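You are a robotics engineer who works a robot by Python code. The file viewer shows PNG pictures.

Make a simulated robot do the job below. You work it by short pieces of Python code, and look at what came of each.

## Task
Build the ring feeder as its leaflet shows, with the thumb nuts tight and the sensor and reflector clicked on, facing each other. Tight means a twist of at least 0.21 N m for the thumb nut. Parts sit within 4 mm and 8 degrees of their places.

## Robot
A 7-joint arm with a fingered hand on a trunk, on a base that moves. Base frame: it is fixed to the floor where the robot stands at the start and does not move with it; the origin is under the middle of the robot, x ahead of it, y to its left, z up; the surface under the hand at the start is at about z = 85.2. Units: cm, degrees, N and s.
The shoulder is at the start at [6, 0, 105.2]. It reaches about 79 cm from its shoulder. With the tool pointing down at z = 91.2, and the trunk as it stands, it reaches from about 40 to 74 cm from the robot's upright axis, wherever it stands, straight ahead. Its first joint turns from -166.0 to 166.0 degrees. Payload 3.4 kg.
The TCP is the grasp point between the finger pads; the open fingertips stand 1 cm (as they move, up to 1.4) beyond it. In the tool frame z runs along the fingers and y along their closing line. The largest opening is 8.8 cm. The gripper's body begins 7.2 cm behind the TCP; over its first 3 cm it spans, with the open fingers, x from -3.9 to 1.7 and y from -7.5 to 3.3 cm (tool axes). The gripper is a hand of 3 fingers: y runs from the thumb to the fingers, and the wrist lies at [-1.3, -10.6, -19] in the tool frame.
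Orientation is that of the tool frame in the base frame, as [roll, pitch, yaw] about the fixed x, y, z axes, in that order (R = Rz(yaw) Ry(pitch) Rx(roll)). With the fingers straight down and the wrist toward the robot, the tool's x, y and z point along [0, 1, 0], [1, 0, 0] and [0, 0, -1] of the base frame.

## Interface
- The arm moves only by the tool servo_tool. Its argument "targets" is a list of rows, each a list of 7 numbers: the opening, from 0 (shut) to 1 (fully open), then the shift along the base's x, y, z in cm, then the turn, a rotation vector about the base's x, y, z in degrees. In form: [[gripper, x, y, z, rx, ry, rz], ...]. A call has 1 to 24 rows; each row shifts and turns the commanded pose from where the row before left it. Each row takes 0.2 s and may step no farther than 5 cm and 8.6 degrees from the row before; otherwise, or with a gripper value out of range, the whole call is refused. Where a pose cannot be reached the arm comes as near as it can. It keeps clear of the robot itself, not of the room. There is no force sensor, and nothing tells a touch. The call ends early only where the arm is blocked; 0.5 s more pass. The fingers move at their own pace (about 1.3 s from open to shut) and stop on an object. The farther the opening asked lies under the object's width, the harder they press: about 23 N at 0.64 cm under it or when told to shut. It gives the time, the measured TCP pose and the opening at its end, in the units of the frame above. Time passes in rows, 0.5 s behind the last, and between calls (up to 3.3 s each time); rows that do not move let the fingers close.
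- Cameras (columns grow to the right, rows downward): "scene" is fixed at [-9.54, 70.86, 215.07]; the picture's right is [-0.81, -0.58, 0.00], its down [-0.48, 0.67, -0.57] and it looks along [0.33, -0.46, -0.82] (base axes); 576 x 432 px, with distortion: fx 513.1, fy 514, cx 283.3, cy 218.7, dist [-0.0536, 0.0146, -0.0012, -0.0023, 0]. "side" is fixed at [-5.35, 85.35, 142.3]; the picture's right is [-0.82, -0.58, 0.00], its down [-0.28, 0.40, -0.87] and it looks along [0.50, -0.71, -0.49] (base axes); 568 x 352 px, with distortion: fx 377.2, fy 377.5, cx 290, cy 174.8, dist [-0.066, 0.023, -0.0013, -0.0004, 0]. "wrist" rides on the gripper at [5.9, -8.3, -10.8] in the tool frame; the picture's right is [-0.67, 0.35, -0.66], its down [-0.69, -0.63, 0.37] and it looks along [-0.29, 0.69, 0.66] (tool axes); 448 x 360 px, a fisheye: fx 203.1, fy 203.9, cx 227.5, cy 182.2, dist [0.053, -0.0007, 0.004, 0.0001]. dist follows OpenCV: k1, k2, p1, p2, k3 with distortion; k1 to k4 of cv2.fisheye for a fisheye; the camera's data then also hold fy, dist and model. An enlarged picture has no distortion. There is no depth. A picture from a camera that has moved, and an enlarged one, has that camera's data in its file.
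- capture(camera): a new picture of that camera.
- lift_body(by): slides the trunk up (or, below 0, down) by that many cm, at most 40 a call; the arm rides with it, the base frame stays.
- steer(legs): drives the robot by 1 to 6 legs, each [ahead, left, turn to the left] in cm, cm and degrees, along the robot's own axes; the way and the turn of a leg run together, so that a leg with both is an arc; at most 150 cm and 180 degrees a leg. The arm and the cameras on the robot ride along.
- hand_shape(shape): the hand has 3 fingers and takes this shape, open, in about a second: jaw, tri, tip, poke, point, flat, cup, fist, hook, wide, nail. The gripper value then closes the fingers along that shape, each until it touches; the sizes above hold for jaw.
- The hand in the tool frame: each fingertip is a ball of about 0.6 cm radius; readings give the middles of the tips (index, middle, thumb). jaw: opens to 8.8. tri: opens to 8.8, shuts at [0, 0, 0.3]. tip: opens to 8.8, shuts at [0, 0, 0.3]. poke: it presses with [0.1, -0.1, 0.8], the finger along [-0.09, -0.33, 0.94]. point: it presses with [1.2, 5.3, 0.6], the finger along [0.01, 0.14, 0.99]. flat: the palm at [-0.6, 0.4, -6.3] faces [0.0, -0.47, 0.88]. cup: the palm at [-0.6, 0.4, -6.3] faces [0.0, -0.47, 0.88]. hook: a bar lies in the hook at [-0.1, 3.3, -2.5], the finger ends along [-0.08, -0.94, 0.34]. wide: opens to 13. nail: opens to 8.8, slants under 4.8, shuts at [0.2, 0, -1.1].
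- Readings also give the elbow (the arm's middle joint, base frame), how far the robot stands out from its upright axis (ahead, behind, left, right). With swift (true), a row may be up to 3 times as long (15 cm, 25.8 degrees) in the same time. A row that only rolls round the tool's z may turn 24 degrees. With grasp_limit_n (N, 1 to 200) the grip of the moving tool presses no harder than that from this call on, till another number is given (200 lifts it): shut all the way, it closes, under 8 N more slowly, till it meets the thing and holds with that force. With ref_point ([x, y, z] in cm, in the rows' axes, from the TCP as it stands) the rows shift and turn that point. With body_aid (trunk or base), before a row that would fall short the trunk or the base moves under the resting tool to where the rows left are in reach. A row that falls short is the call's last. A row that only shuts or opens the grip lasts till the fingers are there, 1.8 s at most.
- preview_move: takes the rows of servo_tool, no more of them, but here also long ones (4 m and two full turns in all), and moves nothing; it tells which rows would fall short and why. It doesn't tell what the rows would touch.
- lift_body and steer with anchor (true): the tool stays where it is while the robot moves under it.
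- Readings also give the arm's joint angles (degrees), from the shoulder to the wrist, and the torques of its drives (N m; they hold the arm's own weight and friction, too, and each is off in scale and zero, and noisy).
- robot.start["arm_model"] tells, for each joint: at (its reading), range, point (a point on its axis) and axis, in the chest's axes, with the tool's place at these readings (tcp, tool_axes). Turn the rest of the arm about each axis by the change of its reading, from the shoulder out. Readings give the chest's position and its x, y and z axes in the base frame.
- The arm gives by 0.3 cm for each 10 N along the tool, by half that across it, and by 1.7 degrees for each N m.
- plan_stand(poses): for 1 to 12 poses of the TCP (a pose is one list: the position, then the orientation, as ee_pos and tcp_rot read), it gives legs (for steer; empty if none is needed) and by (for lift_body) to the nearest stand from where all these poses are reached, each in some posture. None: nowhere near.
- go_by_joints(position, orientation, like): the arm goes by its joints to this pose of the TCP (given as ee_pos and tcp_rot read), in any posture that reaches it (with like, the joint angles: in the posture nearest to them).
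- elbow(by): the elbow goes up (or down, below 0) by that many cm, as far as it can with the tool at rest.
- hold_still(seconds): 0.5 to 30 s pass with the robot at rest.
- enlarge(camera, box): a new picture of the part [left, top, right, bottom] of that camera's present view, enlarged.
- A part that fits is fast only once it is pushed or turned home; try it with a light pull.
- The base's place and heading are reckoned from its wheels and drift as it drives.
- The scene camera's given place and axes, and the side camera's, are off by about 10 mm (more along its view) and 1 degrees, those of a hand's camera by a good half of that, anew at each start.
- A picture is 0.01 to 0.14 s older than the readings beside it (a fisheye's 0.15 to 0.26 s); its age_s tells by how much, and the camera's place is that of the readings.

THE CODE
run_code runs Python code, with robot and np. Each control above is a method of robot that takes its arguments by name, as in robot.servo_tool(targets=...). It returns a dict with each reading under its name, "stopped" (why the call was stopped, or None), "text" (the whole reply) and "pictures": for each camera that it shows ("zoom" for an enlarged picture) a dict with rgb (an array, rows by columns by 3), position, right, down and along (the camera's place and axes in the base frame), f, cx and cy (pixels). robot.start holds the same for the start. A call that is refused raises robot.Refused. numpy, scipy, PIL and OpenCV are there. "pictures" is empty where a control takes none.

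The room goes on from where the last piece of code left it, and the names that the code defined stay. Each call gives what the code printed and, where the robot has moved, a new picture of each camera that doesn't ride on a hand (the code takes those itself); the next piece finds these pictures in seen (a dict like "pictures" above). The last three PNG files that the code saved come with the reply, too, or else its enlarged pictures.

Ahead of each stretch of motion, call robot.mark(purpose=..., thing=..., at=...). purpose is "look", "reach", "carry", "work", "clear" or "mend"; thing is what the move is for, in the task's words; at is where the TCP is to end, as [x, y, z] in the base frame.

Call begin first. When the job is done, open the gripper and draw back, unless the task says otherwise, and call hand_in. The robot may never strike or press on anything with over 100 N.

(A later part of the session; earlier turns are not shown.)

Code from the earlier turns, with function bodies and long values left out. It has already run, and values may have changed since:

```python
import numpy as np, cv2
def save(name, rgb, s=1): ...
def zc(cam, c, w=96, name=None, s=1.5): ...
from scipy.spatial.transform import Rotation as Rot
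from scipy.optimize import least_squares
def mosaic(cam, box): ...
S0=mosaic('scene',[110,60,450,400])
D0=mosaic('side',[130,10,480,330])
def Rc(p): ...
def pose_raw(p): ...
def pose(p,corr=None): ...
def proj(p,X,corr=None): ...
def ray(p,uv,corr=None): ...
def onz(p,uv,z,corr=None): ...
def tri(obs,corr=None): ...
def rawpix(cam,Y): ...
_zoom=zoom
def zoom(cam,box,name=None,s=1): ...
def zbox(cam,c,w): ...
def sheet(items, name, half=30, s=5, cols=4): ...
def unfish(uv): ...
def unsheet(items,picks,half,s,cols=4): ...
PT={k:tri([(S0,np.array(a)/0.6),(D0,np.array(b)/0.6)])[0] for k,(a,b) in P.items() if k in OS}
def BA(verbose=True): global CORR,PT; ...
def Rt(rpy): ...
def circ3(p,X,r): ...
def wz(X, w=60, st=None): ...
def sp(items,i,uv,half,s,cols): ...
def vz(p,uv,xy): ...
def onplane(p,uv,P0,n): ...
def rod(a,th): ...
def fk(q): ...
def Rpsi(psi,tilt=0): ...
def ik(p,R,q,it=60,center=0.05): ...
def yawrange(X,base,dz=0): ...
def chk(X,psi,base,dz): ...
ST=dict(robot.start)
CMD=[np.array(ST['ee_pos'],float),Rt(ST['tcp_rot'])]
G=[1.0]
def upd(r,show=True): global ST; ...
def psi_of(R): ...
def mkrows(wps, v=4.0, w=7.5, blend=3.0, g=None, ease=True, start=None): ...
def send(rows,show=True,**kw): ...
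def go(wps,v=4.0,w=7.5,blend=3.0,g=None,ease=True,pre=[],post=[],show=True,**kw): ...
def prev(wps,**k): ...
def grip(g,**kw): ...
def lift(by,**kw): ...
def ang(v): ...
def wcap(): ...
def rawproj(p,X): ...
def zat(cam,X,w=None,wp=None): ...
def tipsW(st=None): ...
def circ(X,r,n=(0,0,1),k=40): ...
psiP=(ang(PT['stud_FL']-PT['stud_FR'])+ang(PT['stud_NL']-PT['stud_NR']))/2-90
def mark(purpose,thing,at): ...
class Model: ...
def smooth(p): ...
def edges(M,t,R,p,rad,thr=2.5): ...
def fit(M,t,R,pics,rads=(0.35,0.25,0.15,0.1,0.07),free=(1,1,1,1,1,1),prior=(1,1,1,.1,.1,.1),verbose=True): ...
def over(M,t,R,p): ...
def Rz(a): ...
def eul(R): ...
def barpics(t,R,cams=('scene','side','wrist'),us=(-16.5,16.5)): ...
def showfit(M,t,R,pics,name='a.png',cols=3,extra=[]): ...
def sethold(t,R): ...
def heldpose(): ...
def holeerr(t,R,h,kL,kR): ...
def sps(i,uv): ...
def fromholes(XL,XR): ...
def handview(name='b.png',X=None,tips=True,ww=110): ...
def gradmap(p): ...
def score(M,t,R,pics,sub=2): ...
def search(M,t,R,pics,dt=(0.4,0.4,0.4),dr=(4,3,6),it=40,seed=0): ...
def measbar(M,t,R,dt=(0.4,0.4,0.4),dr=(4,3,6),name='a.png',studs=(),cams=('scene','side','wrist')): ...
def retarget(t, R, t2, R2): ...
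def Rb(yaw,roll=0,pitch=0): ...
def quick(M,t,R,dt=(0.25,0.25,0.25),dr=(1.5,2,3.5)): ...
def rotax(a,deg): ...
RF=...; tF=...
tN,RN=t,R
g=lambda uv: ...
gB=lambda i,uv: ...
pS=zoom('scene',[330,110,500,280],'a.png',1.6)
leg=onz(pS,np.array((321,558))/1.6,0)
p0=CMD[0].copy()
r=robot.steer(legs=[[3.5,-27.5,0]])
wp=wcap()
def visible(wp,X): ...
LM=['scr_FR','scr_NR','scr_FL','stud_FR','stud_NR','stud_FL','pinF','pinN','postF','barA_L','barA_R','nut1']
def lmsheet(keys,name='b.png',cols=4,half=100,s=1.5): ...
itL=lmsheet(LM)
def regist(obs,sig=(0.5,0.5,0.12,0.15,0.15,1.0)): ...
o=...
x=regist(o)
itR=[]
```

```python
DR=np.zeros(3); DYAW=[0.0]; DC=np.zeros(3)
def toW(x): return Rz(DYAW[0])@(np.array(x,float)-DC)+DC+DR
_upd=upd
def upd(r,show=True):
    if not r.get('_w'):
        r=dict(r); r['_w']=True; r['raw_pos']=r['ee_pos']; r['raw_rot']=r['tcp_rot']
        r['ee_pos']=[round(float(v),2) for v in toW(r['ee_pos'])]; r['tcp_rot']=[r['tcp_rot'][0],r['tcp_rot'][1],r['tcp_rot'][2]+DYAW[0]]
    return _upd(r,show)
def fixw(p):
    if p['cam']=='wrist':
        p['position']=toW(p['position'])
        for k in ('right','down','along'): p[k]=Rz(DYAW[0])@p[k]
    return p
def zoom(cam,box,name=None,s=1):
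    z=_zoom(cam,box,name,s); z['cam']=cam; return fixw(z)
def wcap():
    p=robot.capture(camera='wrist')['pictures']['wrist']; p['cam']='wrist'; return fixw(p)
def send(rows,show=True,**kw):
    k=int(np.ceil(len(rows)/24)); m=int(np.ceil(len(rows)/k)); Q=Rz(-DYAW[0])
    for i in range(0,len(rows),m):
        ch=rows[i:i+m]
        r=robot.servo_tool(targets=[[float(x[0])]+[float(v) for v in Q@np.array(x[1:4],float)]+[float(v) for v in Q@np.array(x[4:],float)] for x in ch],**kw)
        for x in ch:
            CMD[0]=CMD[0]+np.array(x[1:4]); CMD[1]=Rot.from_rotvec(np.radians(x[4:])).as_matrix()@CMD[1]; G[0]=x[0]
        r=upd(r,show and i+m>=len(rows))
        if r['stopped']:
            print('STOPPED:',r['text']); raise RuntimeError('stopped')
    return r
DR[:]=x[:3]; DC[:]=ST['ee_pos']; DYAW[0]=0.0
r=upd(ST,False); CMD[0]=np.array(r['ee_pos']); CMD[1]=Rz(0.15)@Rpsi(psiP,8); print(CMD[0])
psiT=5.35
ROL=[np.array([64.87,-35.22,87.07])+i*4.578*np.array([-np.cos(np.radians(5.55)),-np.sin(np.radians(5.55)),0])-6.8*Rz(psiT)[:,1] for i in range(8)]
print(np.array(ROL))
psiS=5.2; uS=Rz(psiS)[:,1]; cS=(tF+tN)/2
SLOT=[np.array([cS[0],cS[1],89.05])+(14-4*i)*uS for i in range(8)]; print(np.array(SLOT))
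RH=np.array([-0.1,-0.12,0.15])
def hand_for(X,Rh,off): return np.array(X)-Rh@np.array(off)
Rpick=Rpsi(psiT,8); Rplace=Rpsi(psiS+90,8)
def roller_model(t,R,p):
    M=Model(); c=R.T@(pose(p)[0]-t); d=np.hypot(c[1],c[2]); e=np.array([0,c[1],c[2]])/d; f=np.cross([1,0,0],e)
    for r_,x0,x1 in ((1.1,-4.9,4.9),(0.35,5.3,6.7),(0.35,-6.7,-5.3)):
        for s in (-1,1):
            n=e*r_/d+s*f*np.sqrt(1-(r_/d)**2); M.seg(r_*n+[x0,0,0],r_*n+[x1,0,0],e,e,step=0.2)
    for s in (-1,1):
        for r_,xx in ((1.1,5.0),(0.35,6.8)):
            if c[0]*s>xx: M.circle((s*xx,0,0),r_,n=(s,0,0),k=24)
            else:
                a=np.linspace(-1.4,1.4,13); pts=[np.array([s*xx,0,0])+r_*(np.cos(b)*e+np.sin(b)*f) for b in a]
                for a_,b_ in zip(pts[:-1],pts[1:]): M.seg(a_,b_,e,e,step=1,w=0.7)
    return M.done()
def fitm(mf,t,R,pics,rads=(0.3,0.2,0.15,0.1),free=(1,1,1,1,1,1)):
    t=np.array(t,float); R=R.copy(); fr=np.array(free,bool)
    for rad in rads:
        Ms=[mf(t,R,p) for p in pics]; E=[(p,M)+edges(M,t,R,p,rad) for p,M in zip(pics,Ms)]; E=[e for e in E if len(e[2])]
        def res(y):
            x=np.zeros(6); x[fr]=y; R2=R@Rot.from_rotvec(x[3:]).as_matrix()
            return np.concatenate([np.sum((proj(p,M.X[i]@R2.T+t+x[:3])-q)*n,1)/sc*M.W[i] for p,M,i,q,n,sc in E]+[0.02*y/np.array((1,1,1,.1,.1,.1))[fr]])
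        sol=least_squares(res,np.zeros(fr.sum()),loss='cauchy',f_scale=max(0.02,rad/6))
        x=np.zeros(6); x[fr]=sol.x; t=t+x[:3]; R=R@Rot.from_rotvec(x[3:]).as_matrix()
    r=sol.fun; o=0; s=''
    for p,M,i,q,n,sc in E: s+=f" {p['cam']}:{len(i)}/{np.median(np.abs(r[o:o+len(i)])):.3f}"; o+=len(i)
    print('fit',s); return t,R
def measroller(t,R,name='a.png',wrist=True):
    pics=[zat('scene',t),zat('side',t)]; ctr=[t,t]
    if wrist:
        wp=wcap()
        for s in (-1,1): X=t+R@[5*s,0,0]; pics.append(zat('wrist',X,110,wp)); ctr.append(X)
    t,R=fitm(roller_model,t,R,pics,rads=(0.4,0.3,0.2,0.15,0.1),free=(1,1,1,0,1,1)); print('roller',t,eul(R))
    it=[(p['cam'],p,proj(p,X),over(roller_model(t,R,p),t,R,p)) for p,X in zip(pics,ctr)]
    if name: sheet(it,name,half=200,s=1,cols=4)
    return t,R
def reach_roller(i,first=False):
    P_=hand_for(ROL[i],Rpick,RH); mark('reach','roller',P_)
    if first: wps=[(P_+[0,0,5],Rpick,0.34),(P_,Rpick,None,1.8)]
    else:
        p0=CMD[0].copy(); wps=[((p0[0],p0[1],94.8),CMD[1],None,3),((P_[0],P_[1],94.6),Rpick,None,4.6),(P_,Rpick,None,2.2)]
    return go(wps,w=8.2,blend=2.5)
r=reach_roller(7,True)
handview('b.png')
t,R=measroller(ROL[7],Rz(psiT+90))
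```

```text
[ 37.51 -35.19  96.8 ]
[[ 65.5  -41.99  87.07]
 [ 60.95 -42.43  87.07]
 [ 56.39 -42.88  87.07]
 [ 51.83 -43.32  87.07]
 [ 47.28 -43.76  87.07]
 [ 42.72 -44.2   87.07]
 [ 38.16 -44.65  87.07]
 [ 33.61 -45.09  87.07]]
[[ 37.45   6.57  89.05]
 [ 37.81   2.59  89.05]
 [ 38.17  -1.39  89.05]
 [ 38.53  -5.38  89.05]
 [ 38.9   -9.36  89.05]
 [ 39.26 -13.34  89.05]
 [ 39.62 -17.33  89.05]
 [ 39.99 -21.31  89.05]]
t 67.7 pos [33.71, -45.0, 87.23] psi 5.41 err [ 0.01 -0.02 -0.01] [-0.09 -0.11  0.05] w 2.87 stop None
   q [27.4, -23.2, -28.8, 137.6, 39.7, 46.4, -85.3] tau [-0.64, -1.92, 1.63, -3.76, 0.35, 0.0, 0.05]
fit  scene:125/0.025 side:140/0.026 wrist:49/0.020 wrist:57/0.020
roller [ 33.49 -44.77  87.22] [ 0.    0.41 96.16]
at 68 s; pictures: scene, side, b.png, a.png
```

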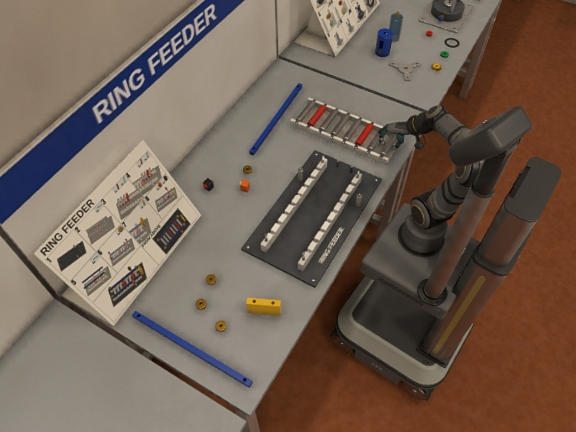

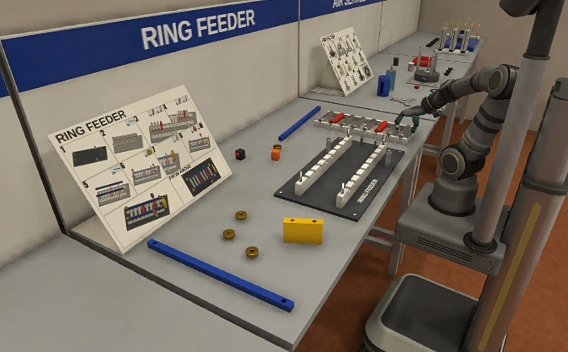

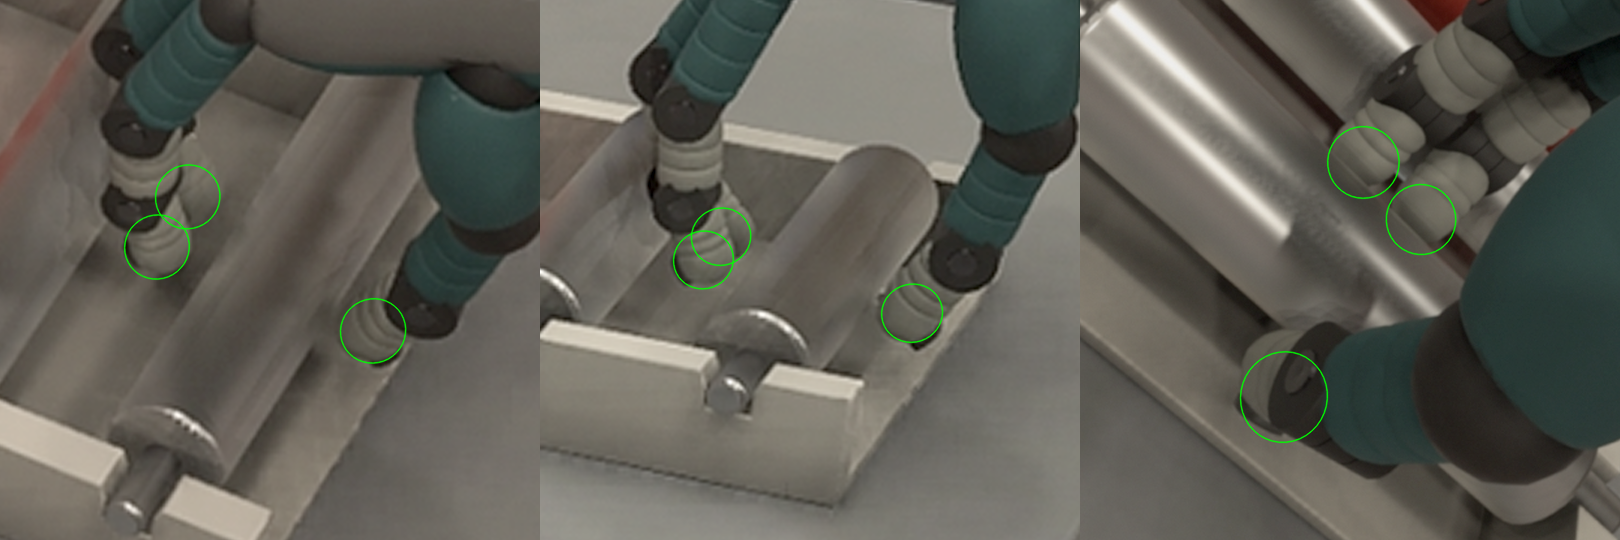

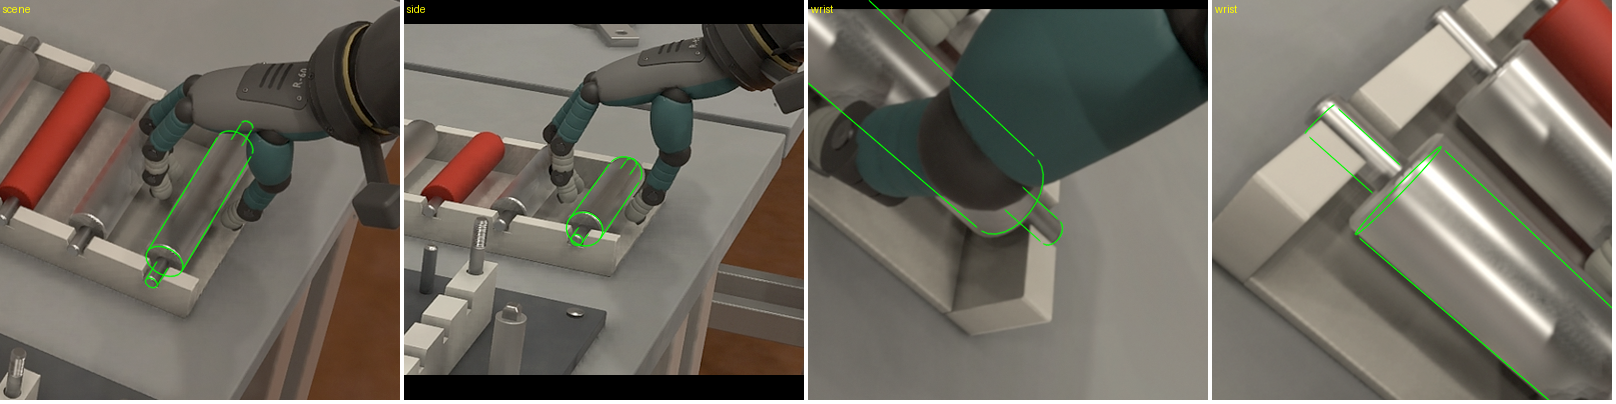

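```python
RD={'r':1.1,'hb':5.2,'ha':6.8,'ra':0.35}
def roller_model(t,R,p):
    M=Model(); c=R.T@(pose(p)[0]-t); d=np.hypot(c[1],c[2]); e=np.array([0,c[1],c[2]])/d; f=np.cross([1,0,0],e)
    r,hb,ha,ra=RD['r'],RD['hb'],RD['ha'],RD['ra']
    for r_,x0,x1 in ((r,-hb+0.2,hb-0.2),(ra,hb+0.2,ha-0.15),(ra,-ha+0.15,-hb-0.2)):
        for s in (-1,1):
            n=e*r_/d+s*f*np.sqrt(1-(r_/d)**2); M.seg(r_*n+[x0,0,0],r_*n+[x1,0,0],e,e,step=0.2)
    for s in (-1,1):
        for r_,xx in ((r-0.05,hb-0.03),(ra-0.04,ha-0.02)):
            if c[0]*s>xx: M.circle((s*xx,0,0),r_,n=(s,0,0),k=24)
            else:
                a=np.linspace(-1.4,1.4,13); pts=[np.array([s*xx,0,0])+r_*(np.cos(b)*e+np.sin(b)*f) for b in a]
                for a_,b_ in zip(pts[:-1],pts[1:]): M.seg(a_,b_,e,e,step=1,w=0.7)
    return M.done()
it=[]
for i in (1,5):
    t,R=fitm(roller_model,ROL[i],Rz(psiT+90),[S0,D0],rads=(0.2,0.15,0.1),free=(1,1,1,0,1,1)); print(i,t,eul(R),ROL[i])
    for p in (S0,D0):
        for s in (1,-1): it.append((i,p,proj(p,t+R@[5.6*s,0,0]),over(roller_model(t,R,p),t,R,p)))
sheet(it,'a.png',half=36,s=5,cols=4)
```

```text
fit  scene:171/0.012 side:150/0.013
1 [ 60.98 -42.5   87.17] [-0.    0.29 94.84] [ 60.95 -42.43  87.07]
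fit  scene:182/0.016 side:146/0.014
5 [ 42.72 -44.19  87.16] [-0.    0.59 94.71] [ 42.72 -44.2   87.07]
at 68 s; pictures: a.png
```

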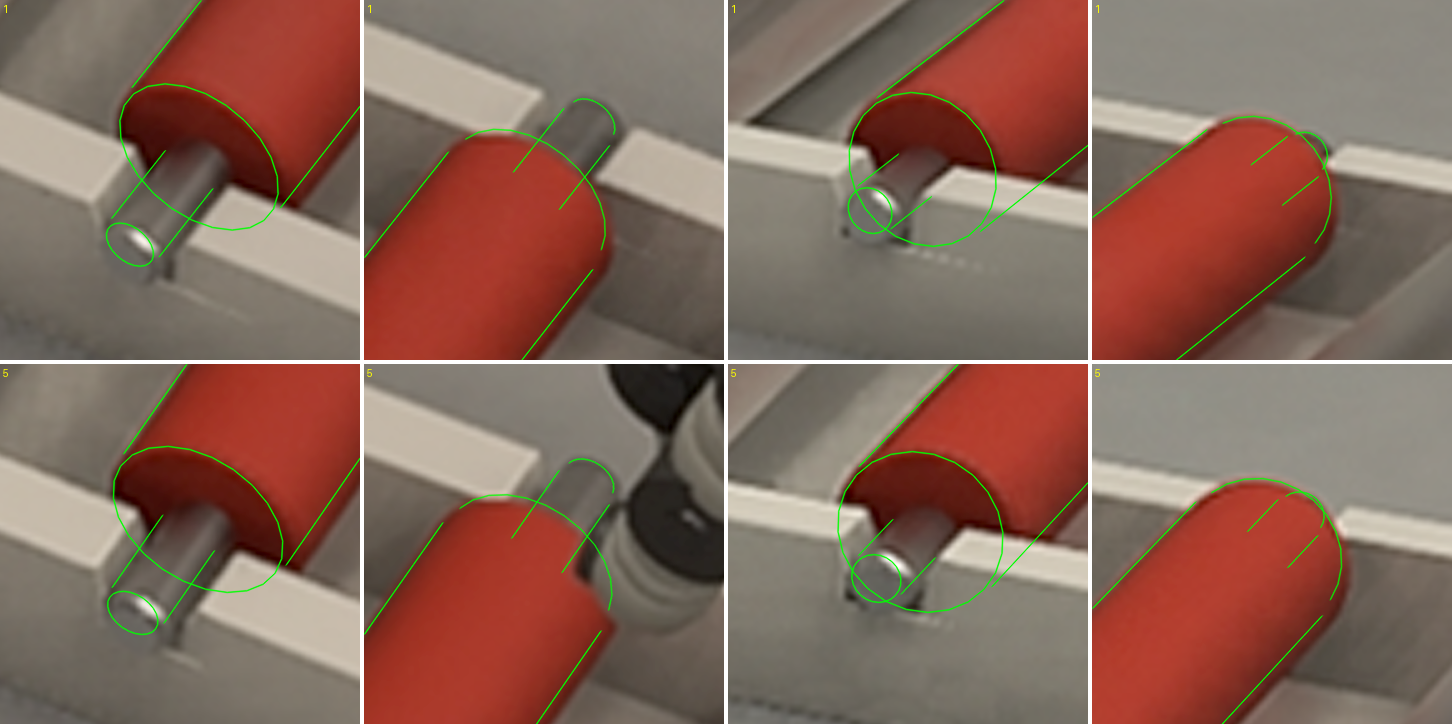

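```python
RD.update(r=1.19,hb=5.1,ha=6.9,ra=0.39)
it=[]
for i in (1,5):
    t,R=fitm(roller_model,ROL[i],Rz(psiT+90),[S0,D0],rads=(0.2,0.15,0.1),free=(1,1,1,0,1,1)); print(i,t,eul(R),ROL[i])
    for p in (S0,D0):
        for s in (1,-1): it.append((i,p,proj(p,t+R@[5.6*s,0,0]),over(roller_model(t,R,p),t,R,p)))
sheet(it,'a.png',half=36,s=5,cols=4)
for i in (0,2,3,4,6,7):
    t,R=fitm(roller_model,ROL[i],Rz(psiT+90),[S0,D0],rads=(0.2,0.15,0.1),free=(1,1,1,0,0,0)); print(i,t,t-ROL[i])
```

```text
fit  scene:194/0.008 side:182/0.015
1 [ 60.93 -42.48  87.07] [-0.    0.65 94.71] [ 60.95 -42.43  87.07]
fit  scene:164/0.005 side:177/0.009
5 [ 42.65 -44.21  87.12] [ 0.   -0.11 95.18] [ 42.72 -44.2   87.07]
fit  scene:186/0.009 side:169/0.014
0 [ 65.47 -42.1   87.12] [-0.03 -0.11  0.05]
fit  scene:183/0.010 side:176/0.015
2 [ 56.34 -42.92  87.13] [-0.05 -0.04  0.06]
fit  scene:181/0.011 side:174/0.012
3 [ 51.75 -43.3   87.15] [-0.09  0.02  0.08]
fit  scene:176/0.011 side:176/0.010
4 [ 47.19 -43.75  87.15] [-0.08  0.01  0.08]
fit  scene:183/0.010 side:177/0.013
6 [ 38.06 -44.59  87.15] [-0.1   0.06  0.08]
fit  scene:159/0.011 side:165/0.008
7 [ 33.5  -45.01  87.14] [-0.11  0.08  0.07]
at 68 s; pictures: a.png
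```

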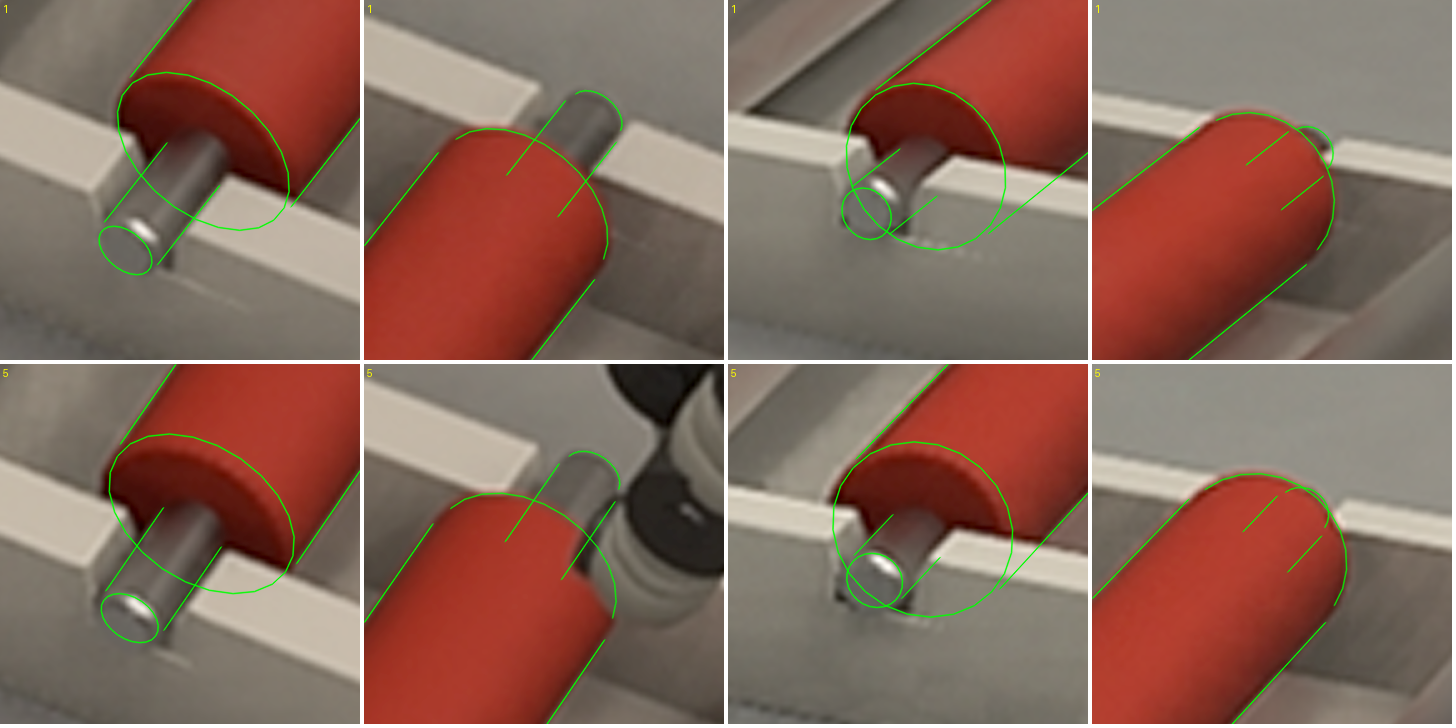

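```python
RD.update(hb=5.16,ha=6.86)
psiT=5.2
ROL=[np.array([65.47,-42.08,87.12])+i*(np.array([33.5,-45.02,87.12])-[65.47,-42.08,87.12])/7 for i in range(8)]
Rpick=Rpsi(psiT,8)
HOV=91.3
def carry_roller(i,j):
    r=grip(0.0,grasp_limit_n=9,show=False); print('grip',r['width'],r['fingertips'])
    off=CMD[1].T@(ROL[i]-CMD[0]); off[1]=RH[1]
    Rp=Rz(psiS+90-psiT)@CMD[1]; P_=hand_for(SLOT[j],Rp,off+OFFC); mark('carry','roller',P_)
    p0=CMD[0].copy(); H=np.array([P_[0],P_[1],P_[2]+HOV-SLOT[j][2]])
    wps=[((p0[0],p0[1],95.6),CMD[1],None,3),((H[0],H[1],95.6),Rp,None,4.5),(H,Rp,None,1.6)]
    r=go(wps,w=8.2,blend=2.5,post=[[0]*7]*2); print(r['fingertips'])
    return np.array([SLOT[j][0],SLOT[j][1],HOV])
OFFC=np.zeros(3)
X=carry_roller(7,0)
t,R=measroller(X,Rz(psiS)); print('err (along, across, up)',Rz(psiS).T@(t-X))
handview('b.png')
```

```text
grip 1.9 [[0.52, 1.31, 0.31], [-0.86, 1.41, 0.3], [-0.06, -1.76, 0.21]]
t 75.5 pos [37.55, 6.83, 91.11] psi 95.2 err [ 0.13  0.15 -0.29] [-0.3  -0.03 -0.15] w 1.85 stop None
   q [79.0, -48.5, 83.2, 101.9, 92.5, 93.2, -97.2] tau [0.09, 7.18, -4.9, -3.45, 0.55, 0.1, 0.08]
[[0.52, 1.31, 0.31], [-0.86, 1.41, 0.3], [-0.06, -1.76, 0.21]]
fit  scene:132/0.021 side:139/0.016 wrist:58/0.013 wrist:81/0.012
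roller [37.76  6.46 91.33] [ 0.01 -0.9   4.48]
err (along, across, up) [ 0.3  -0.14  0.03]
at 76 s; pictures: scene, side, a.png, b.png
```

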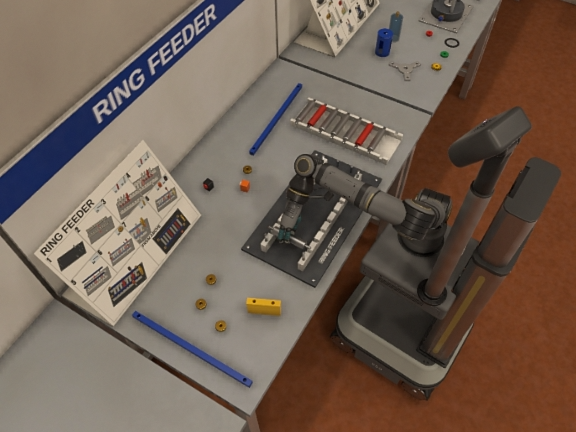

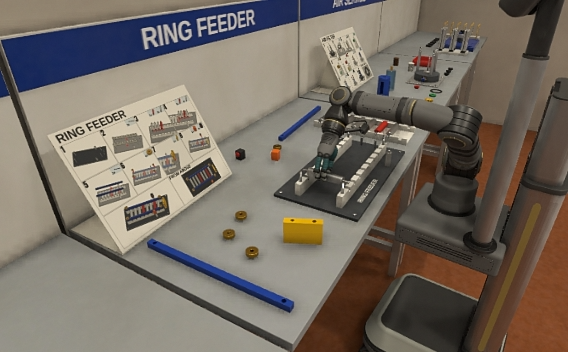

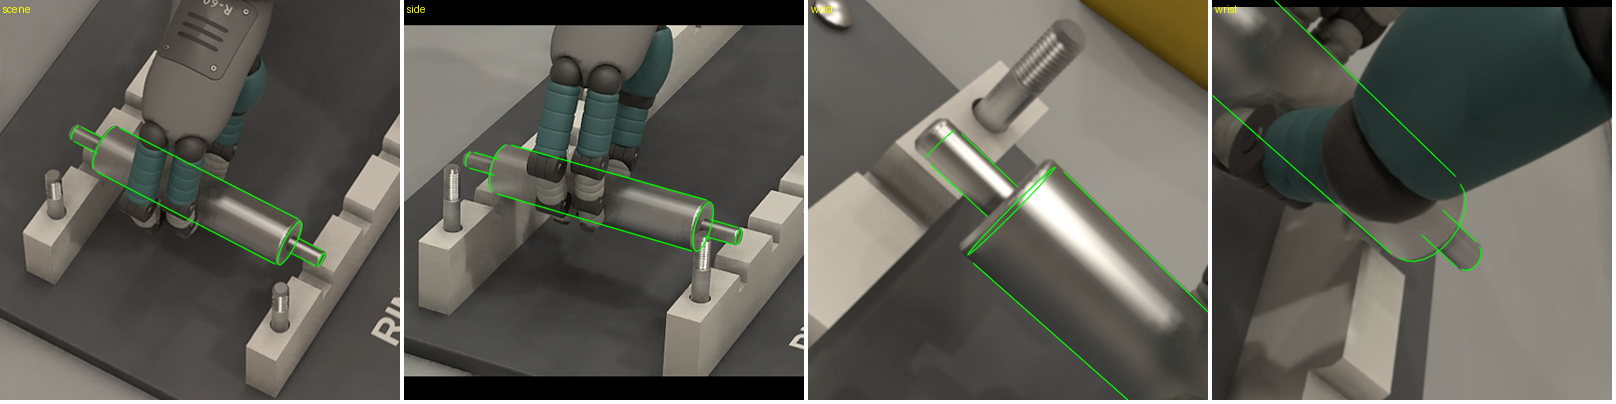

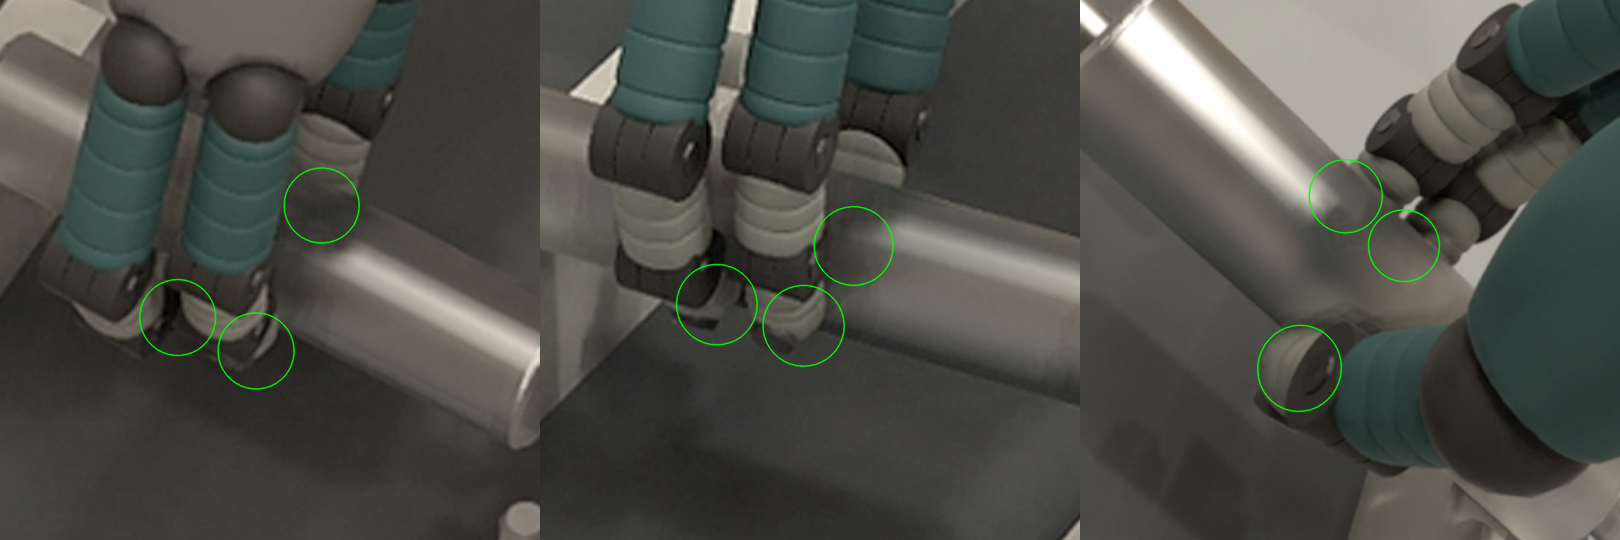

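```python
def measroller(t,R,name='a.png'):
    pics=[zat('scene',t),zat('side',t)]
    t,R=fitm(roller_model,t,R,pics,rads=(0.4,0.3,0.2,0.15,0.1),free=(1,1,1,0,1,1)); print('roller',t,eul(R))
    it=[(p['cam'],p,proj(p,t+R@[5.6*s,0,0]),over(roller_model(t,R,p),t,R,p)) for p in pics for s in (1,-1)]
    if name: sheet(it,name,half=50,s=3,cols=4)
    return t,R
t,R=measroller(t,R); print('err (along, across, up)',Rz(psiS).T@(t-X))
itL=lmsheet(['stud_NL','stud_FL','scr_NL','scr_FL','stopF','stopN','nut2','nut3','nut4','barB_N'])
```

```text
fit  scene:128/0.013 side:174/0.013
roller [37.89  6.31 91.2 ] [-0.03 -1.85  5.92]
err (along, across, up) [ 0.41 -0.3  -0.1 ]
at 76 s; pictures: a.png, b.png
```

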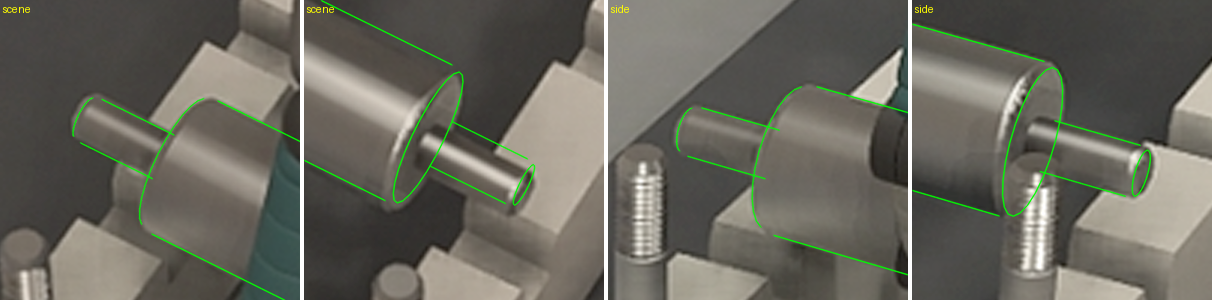

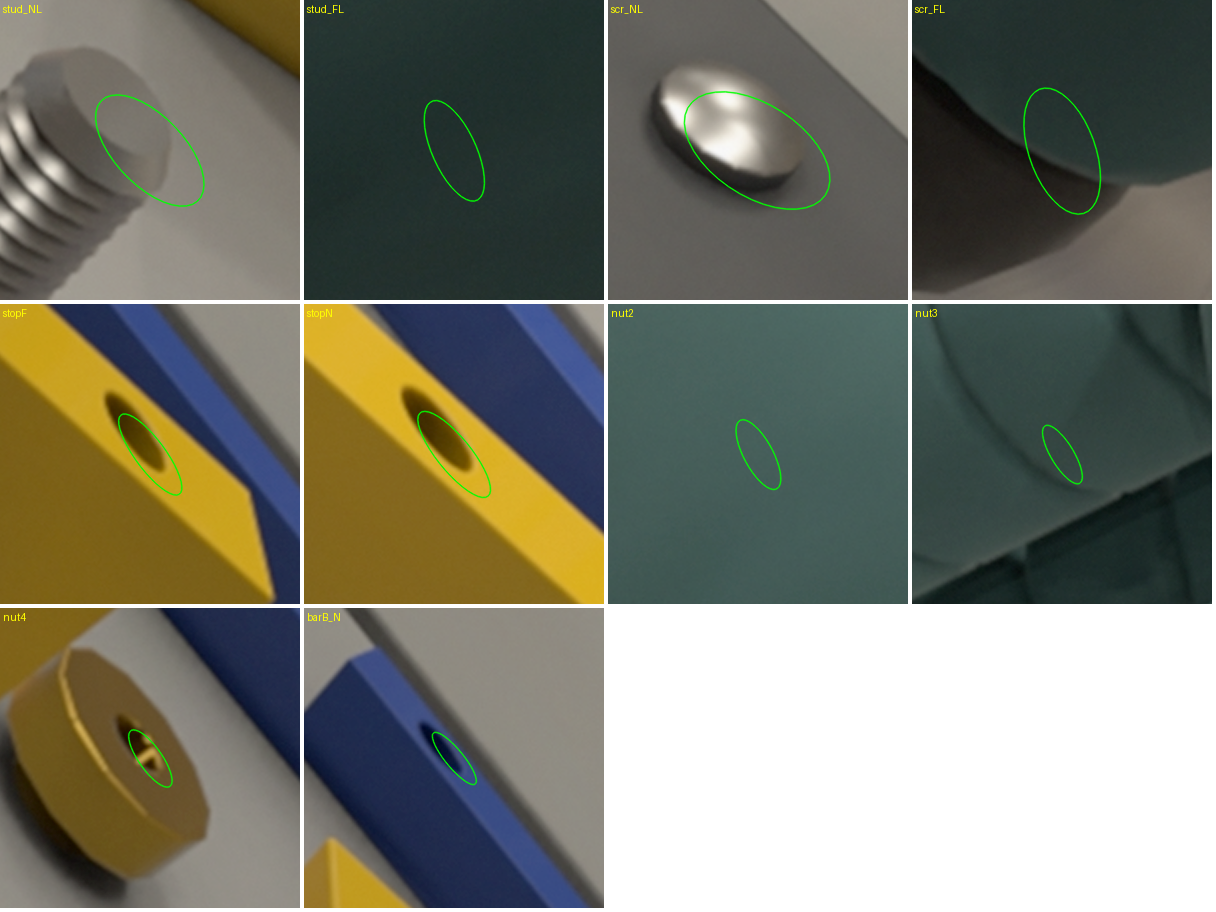

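```python
o=unsheet(itL,{'stud_NL':(116,104),'scr_NL':(729,123),'stopF':(135,432),'stopN':(437,429),'nut4':(138,740),'barB_N':(441,748)},75,2,4)
x=regist(o); print('true hand',np.array(ST['ee_pos'])+x[:3],'CMD',CMD[0])
RD.update(hb=5.2,ha=6.92)
t,R=measroller(t,R); print('err (along, across, up)',Rz(psiS).T@(t-X))
Rh=Rot.from_rotvec(np.radians(x[3:])).as_matrix()@Rt(ST['tcp_rot']); print('in hand',Rh.T@(t-np.array(ST['ee_pos'])-x[:3]))
```

```text
shift [ 0.24  0.02 -0.04] rot [ 0.06  0.07 -0.05] res [0.19 0.38 0.14 0.39 0.54 1.08]
true hand [37.79  6.85 91.07] CMD [37.42  6.68 91.4 ]
fit  scene:166/0.013 side:178/0.011
roller [37.83  6.41 91.27] [ 0.   -1.05  4.64]
err (along, across, up) [ 0.37 -0.2  -0.03]
in hand [-0.   -0.41 -0.26]
at 76 s; pictures: a.png
```

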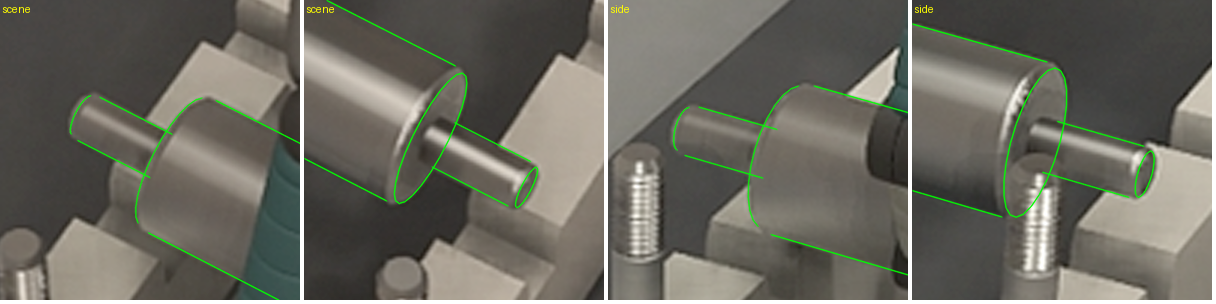

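```python
for s in SLOT: s[2]=89.09
def seat_roller(t,R,j):
    e=SLOT[j]-t; p0=CMD[0].copy(); dy=psiS-eul(R)[2]; Rh=Rz(np.clip(dy,-3,3)*0.7)@CMD[1]
    r=go([(p0+[e[0],e[1],-0.15],Rh,None,0.3),(p0+[e[0],e[1],e[2]-0.06],Rh,None,0.6)],blend=0.1,ease=False); print(r['fingertips'])
    t,R=measroller(SLOT[j],Rz(psiS),'b.png'); print('seat err',Rz(psiS).T@(t-SLOT[j]))
    return t,R
t,R=seat_roller(t,R,0)
```

```text
t 77.4 pos [37.24, 7.05, 89.05] psi 95.6 err [ 0.21  0.21 -0.12] [-0.4  -0.04 -0.14] w 1.66 stop None
   q [78.3, -50.3, 84.5, 104.8, 94.4, 92.4, -99.9] tau [0.29, 7.45, -5.12, -3.23, 0.5, 0.14, 0.05]
[[0.56, 1.31, 0.27], [-0.86, 1.41, 0.3], [0.01, -1.68, 0.31]]
fit  scene:146/0.015 side:152/0.013
roller [37.38  6.56 89.15] [-0.   -0.66  5.82]
seat err [-0.07 -0.01  0.06]
at 77 s; pictures: scene, side, b.png
```

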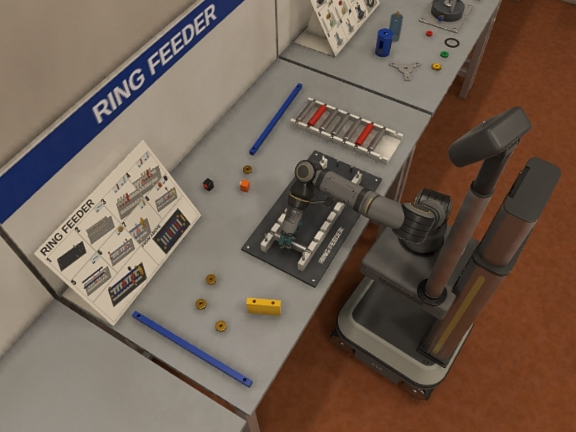

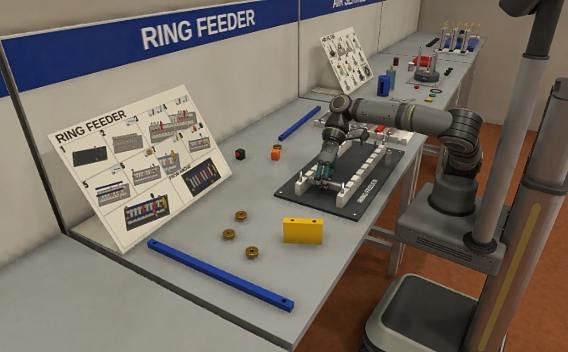

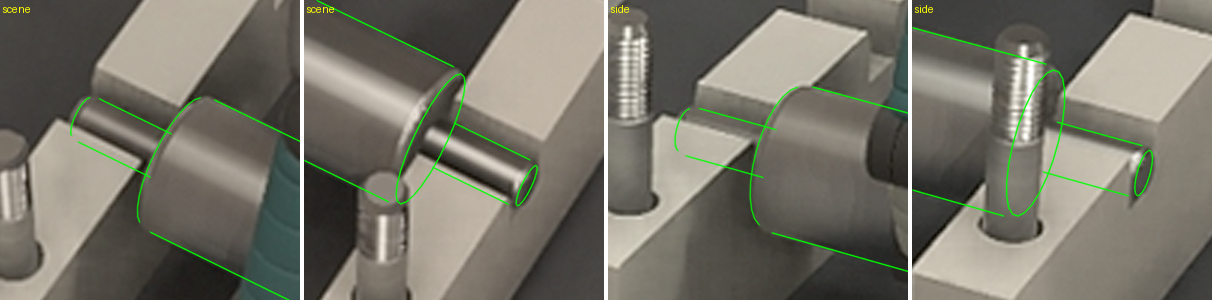

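```python
OFFC=np.array([-0.34,-0.19,0.0])
def release_and_reach(i):
    p0=CMD[0].copy(); y=CMD[1][:,1].copy(); y[2]=0; d=-0.28*y
    mark('clear','roller',(p0[0],p0[1],94.8))
    send([[0.34,d[0]/2,d[1]/2,0,0,0,0],[0.34,d[0]/2,d[1]/2,0,0,0,0],[0.34,0,0,0,0,0,0]],show=False)
    P_=hand_for(ROL[i],Rpick,RH+[0,-0.1,0.0]); mark('reach','roller',P_); p0=CMD[0].copy()
    wps=[((p0[0],p0[1],95.2),CMD[1],None,3),((P_[0],P_[1],95.0),Rpick,None,4.6),(P_,Rpick,None,2.2)]
    return go(wps,w=8.2,blend=2.5)
r=release_and_reach(6)
handview('c.png')
t0_,R0_=measroller(SLOT[0],Rz(psiS),'b.png'); print('seat err',Rz(psiS).T@(t0_-SLOT[0]))
```

```text
t 82.9 pos [38.27, -44.55, 87.23] psi 5.36 err [ 0.02 -0.07 -0.07] [-0.38 -0.24  0.1 ] w 3.02 stop None
   q [111.8, -26.5, 51.6, 133.4, 72.7, 64.8, -100.5] tau [-0.6, -0.14, -1.21, -3.56, 0.35, -0.03, 0.02]
fit  scene:126/0.008 side:168/0.012
roller [37.47  6.29 88.95] [ 0.   -0.13  5.17]
seat err [-0.   -0.29 -0.14]
at 83 s; pictures: scene, side, c.png, b.png
```

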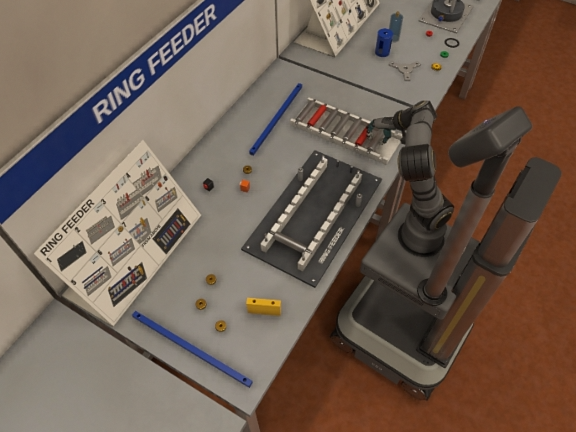

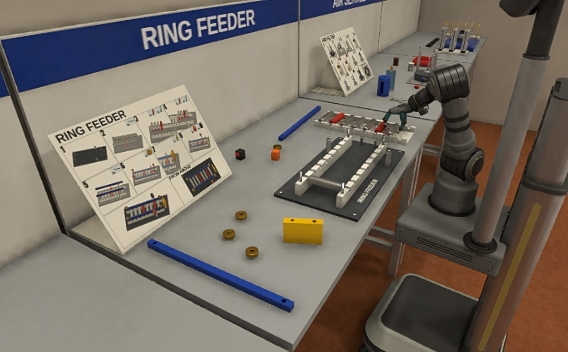

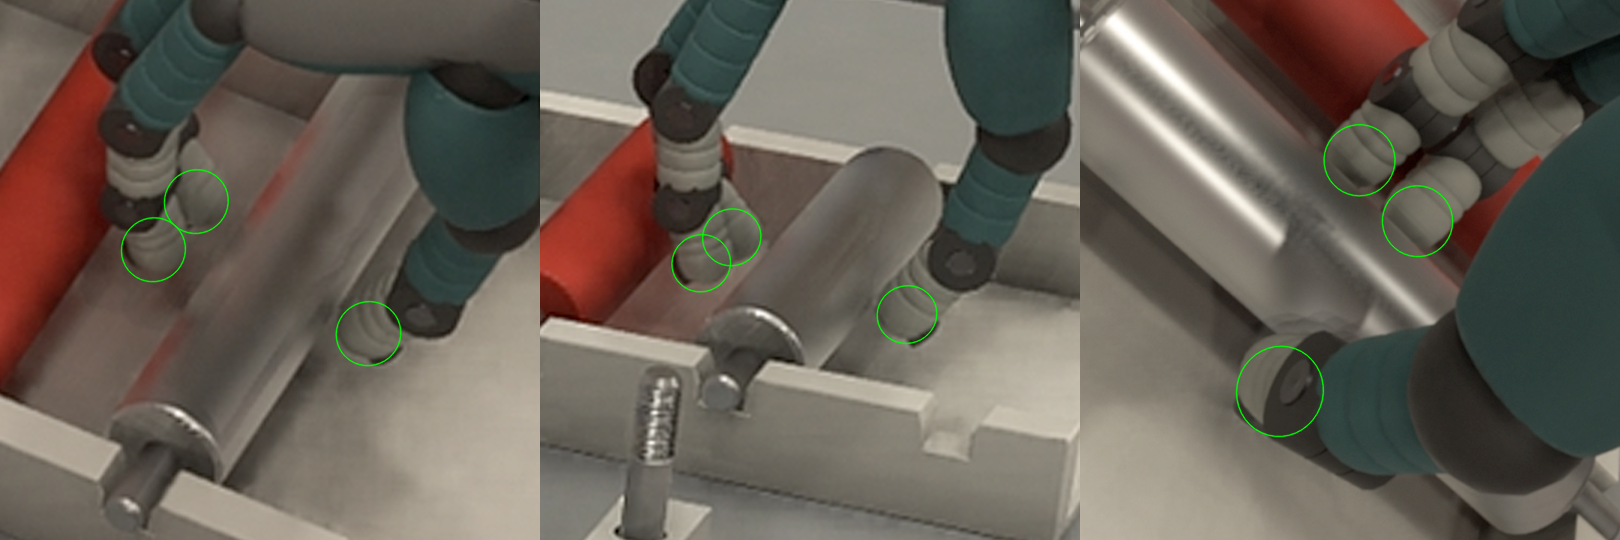

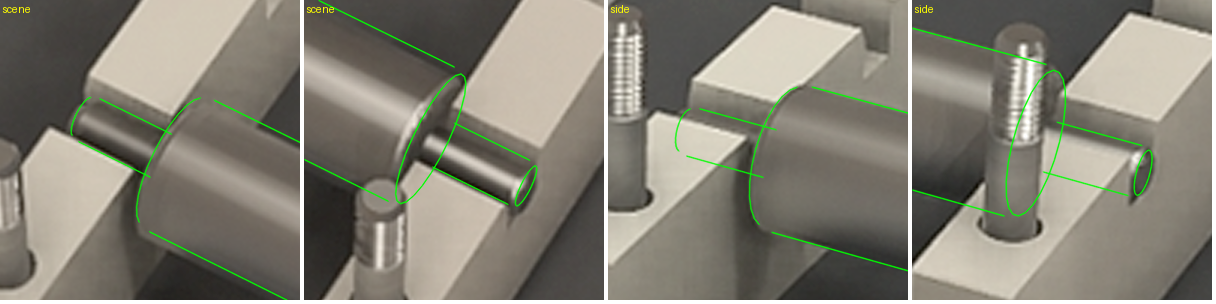

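```python
RAIL2=Model(); RAIL2.box((-18.97,-0.8,-3.55),(18.97,0.8,0),top=False)
e=[-18.97]+[x for c in range(-14,15,4) for x in (c-0.6,c+0.6)]+[18.97]
for i in range(0,18,2):
    for sy in (-1,1): RAIL2.seg((e[i],0.8*sy,0),(e[i+1],0.8*sy,0),(0,0,1),(0,sy,0),step=0.12)
for x_ in e[1:-1]: RAIL2.seg((x_,-0.8,0),(x_,0.8,0),(0,0,1),(0,0,1),step=0.1)
RAIL2.done()
RN0=Rb(eul(RN)[2]); RF0=Rb(eul(RF)[2])
WOFF=np.array([0.24,0.02,-0.04])
def measroller2(t,R,name='a.png'):
    global WOFF
    fx=[zat('scene',t),zat('side',t)]; wp=wcap(); ws=[];ctr=[]
    for X in (t+R@[-5.5,0,-0.5],t+R@[5.5,0,0],t+R@[-6,-4,-2]):
        p=zat('wrist',X,110,wp); p['position']=p['position']+WOFF; ws.append(p); ctr.append(X)
    ta,_=search(RAIL2,tN,RN0,ws,dt=(0.3,0.3,0.3),dr=(1e-3,1e-3,1e-3),it=15)
    ta,_=fit(RAIL2,ta,RN0,ws,rads=(0.15,0.1,0.07),free=(1,1,1,0,0,0)); d=tN-ta; WOFF=WOFF+d; print('wrist offset',WOFF)
    for p in ws: p['position']=p['position']+d; p.pop('_pose',None)
    t,R=fitm(roller_model,t,R,fx+ws[:2],rads=(0.4,0.3,0.2,0.15,0.1),free=(1,1,1,0,1,1)); print('roller',t,eul(R))
    it=[(p['cam'],p,proj(p,t),over(roller_model(t,R,p),t,R,p)) for p in fx]+[('w',p,proj(p,X),over(roller_model(t,R,p),t,R,p)+over(RAIL2,tN,RN0,p)) for p,X in zip(ws[:2],ctr)]
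    sheet(it,name,half=200,s=1,cols=4)
    return t,R
X=carry_roller(6,1)
t,R=measroller2(X,Rz(psiS)); print('err (along, across, up)',Rz(psiS).T@(t-X))
```

```text
grip 1.68 [[0.4, 1.28, 0.39], [-1.0, 1.34, 0.39], [0.1, -1.83, 0.27]]
t 88.6 pos [37.37, 3.16, 91.32] psi 94.89 err [ 0.02  0.32 -0.17] [-0.21  0.08 -0.3 ] w 1.68 stop None
   q [76.9, -42.5, 80.9, 107.4, 86.3, 92.2, -101.9] tau [0.14, 6.08, -4.38, -4.08, 0.6, 0.13, 0.08]
[[0.4, 1.28, 0.39], [-1.0, 1.29, 0.29], [0.1, -1.83, 0.27]]
fit  wrist:253/0.009 wrist:195/0.007
wrist offset [ 0.28 -0.04 -0.07]
fit  scene:177/0.014 side:175/0.012 wrist:73/0.006 wrist:74/0.019
roller [37.69  2.64 91.35] [ 0.   -0.19  4.03]
err (along, across, up) [-0.12  0.06  0.05]
at 89 s; pictures: scene, side, a.png
```

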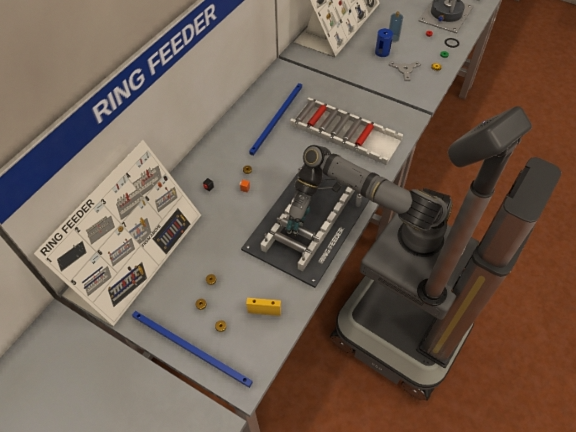

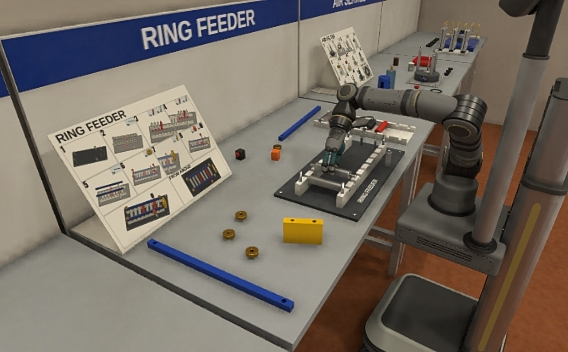

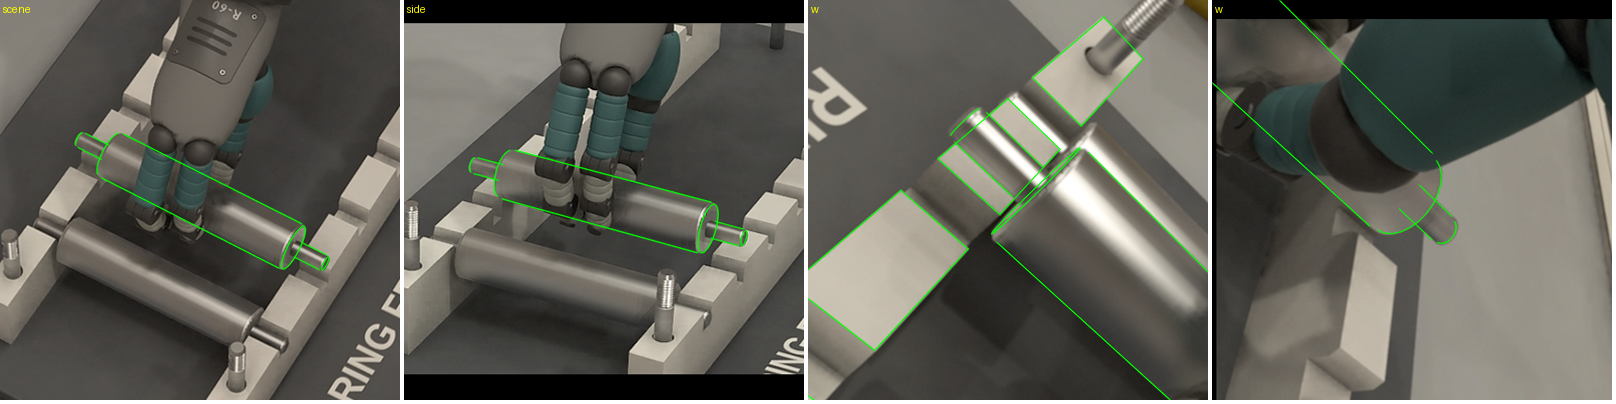

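```python
def seat_roller(t,R,j):
    global OFFC
    e=SLOT[j]-t; p0=CMD[0].copy(); dy=psiS-eul(R)[2]; Rh=Rz(np.clip(dy,-3,3)*0.7)@CMD[1]
    OFFC=OFFC-0.7*CMD[1].T@np.array([e[0],e[1],0])*[1,1,0]
    r=go([(p0+[e[0],e[1],-0.25],Rh,None,0.3),(p0+[e[0],e[1],e[2]-0.08],Rh,None,0.6)],blend=0.1,ease=False,post=[[0]*7]); print(r['fingertips'])
    t,R=measroller2(SLOT[j],Rz(psiS),'b.png'); e=Rz(psiS).T@(t-SLOT[j]); print('seat err',e)
    return t,R,(abs(e[0])<0.25 and abs(e[1])<0.2 and abs(e[2])<0.2 and abs(eul(R)[1])<1.5)
t,R,ok=seat_roller(t,R,1); print(ok)
```

```text
t 90.0 pos [37.64, 2.95, 88.96] psi 95.9 err [ 0.17  0.16 -0.19] [-0.   -0.   -0.12] w 1.84 stop None
   q [78.8, -43.5, 84.0, 109.3, 87.7, 91.5, -105.6] tau [-0.03, 5.96, -4.08, -2.38, -0.23, 0.22, 0.0]
[[0.54, 1.35, 0.26], [-0.93, 1.28, 0.3], [-0.03, -1.73, 0.2]]
fit  wrist:255/0.012 wrist:171/0.006
wrist offset [ 0.26 -0.17 -0.  ]
fit  scene:143/0.019 side:146/0.013 wrist:56/0.012 wrist:63/0.009
roller [37.87  2.54 89.24] [-0.    0.38  4.32]
seat err [ 0.05 -0.06  0.15]
True
at 90 s; pictures: scene, side, b.png
```

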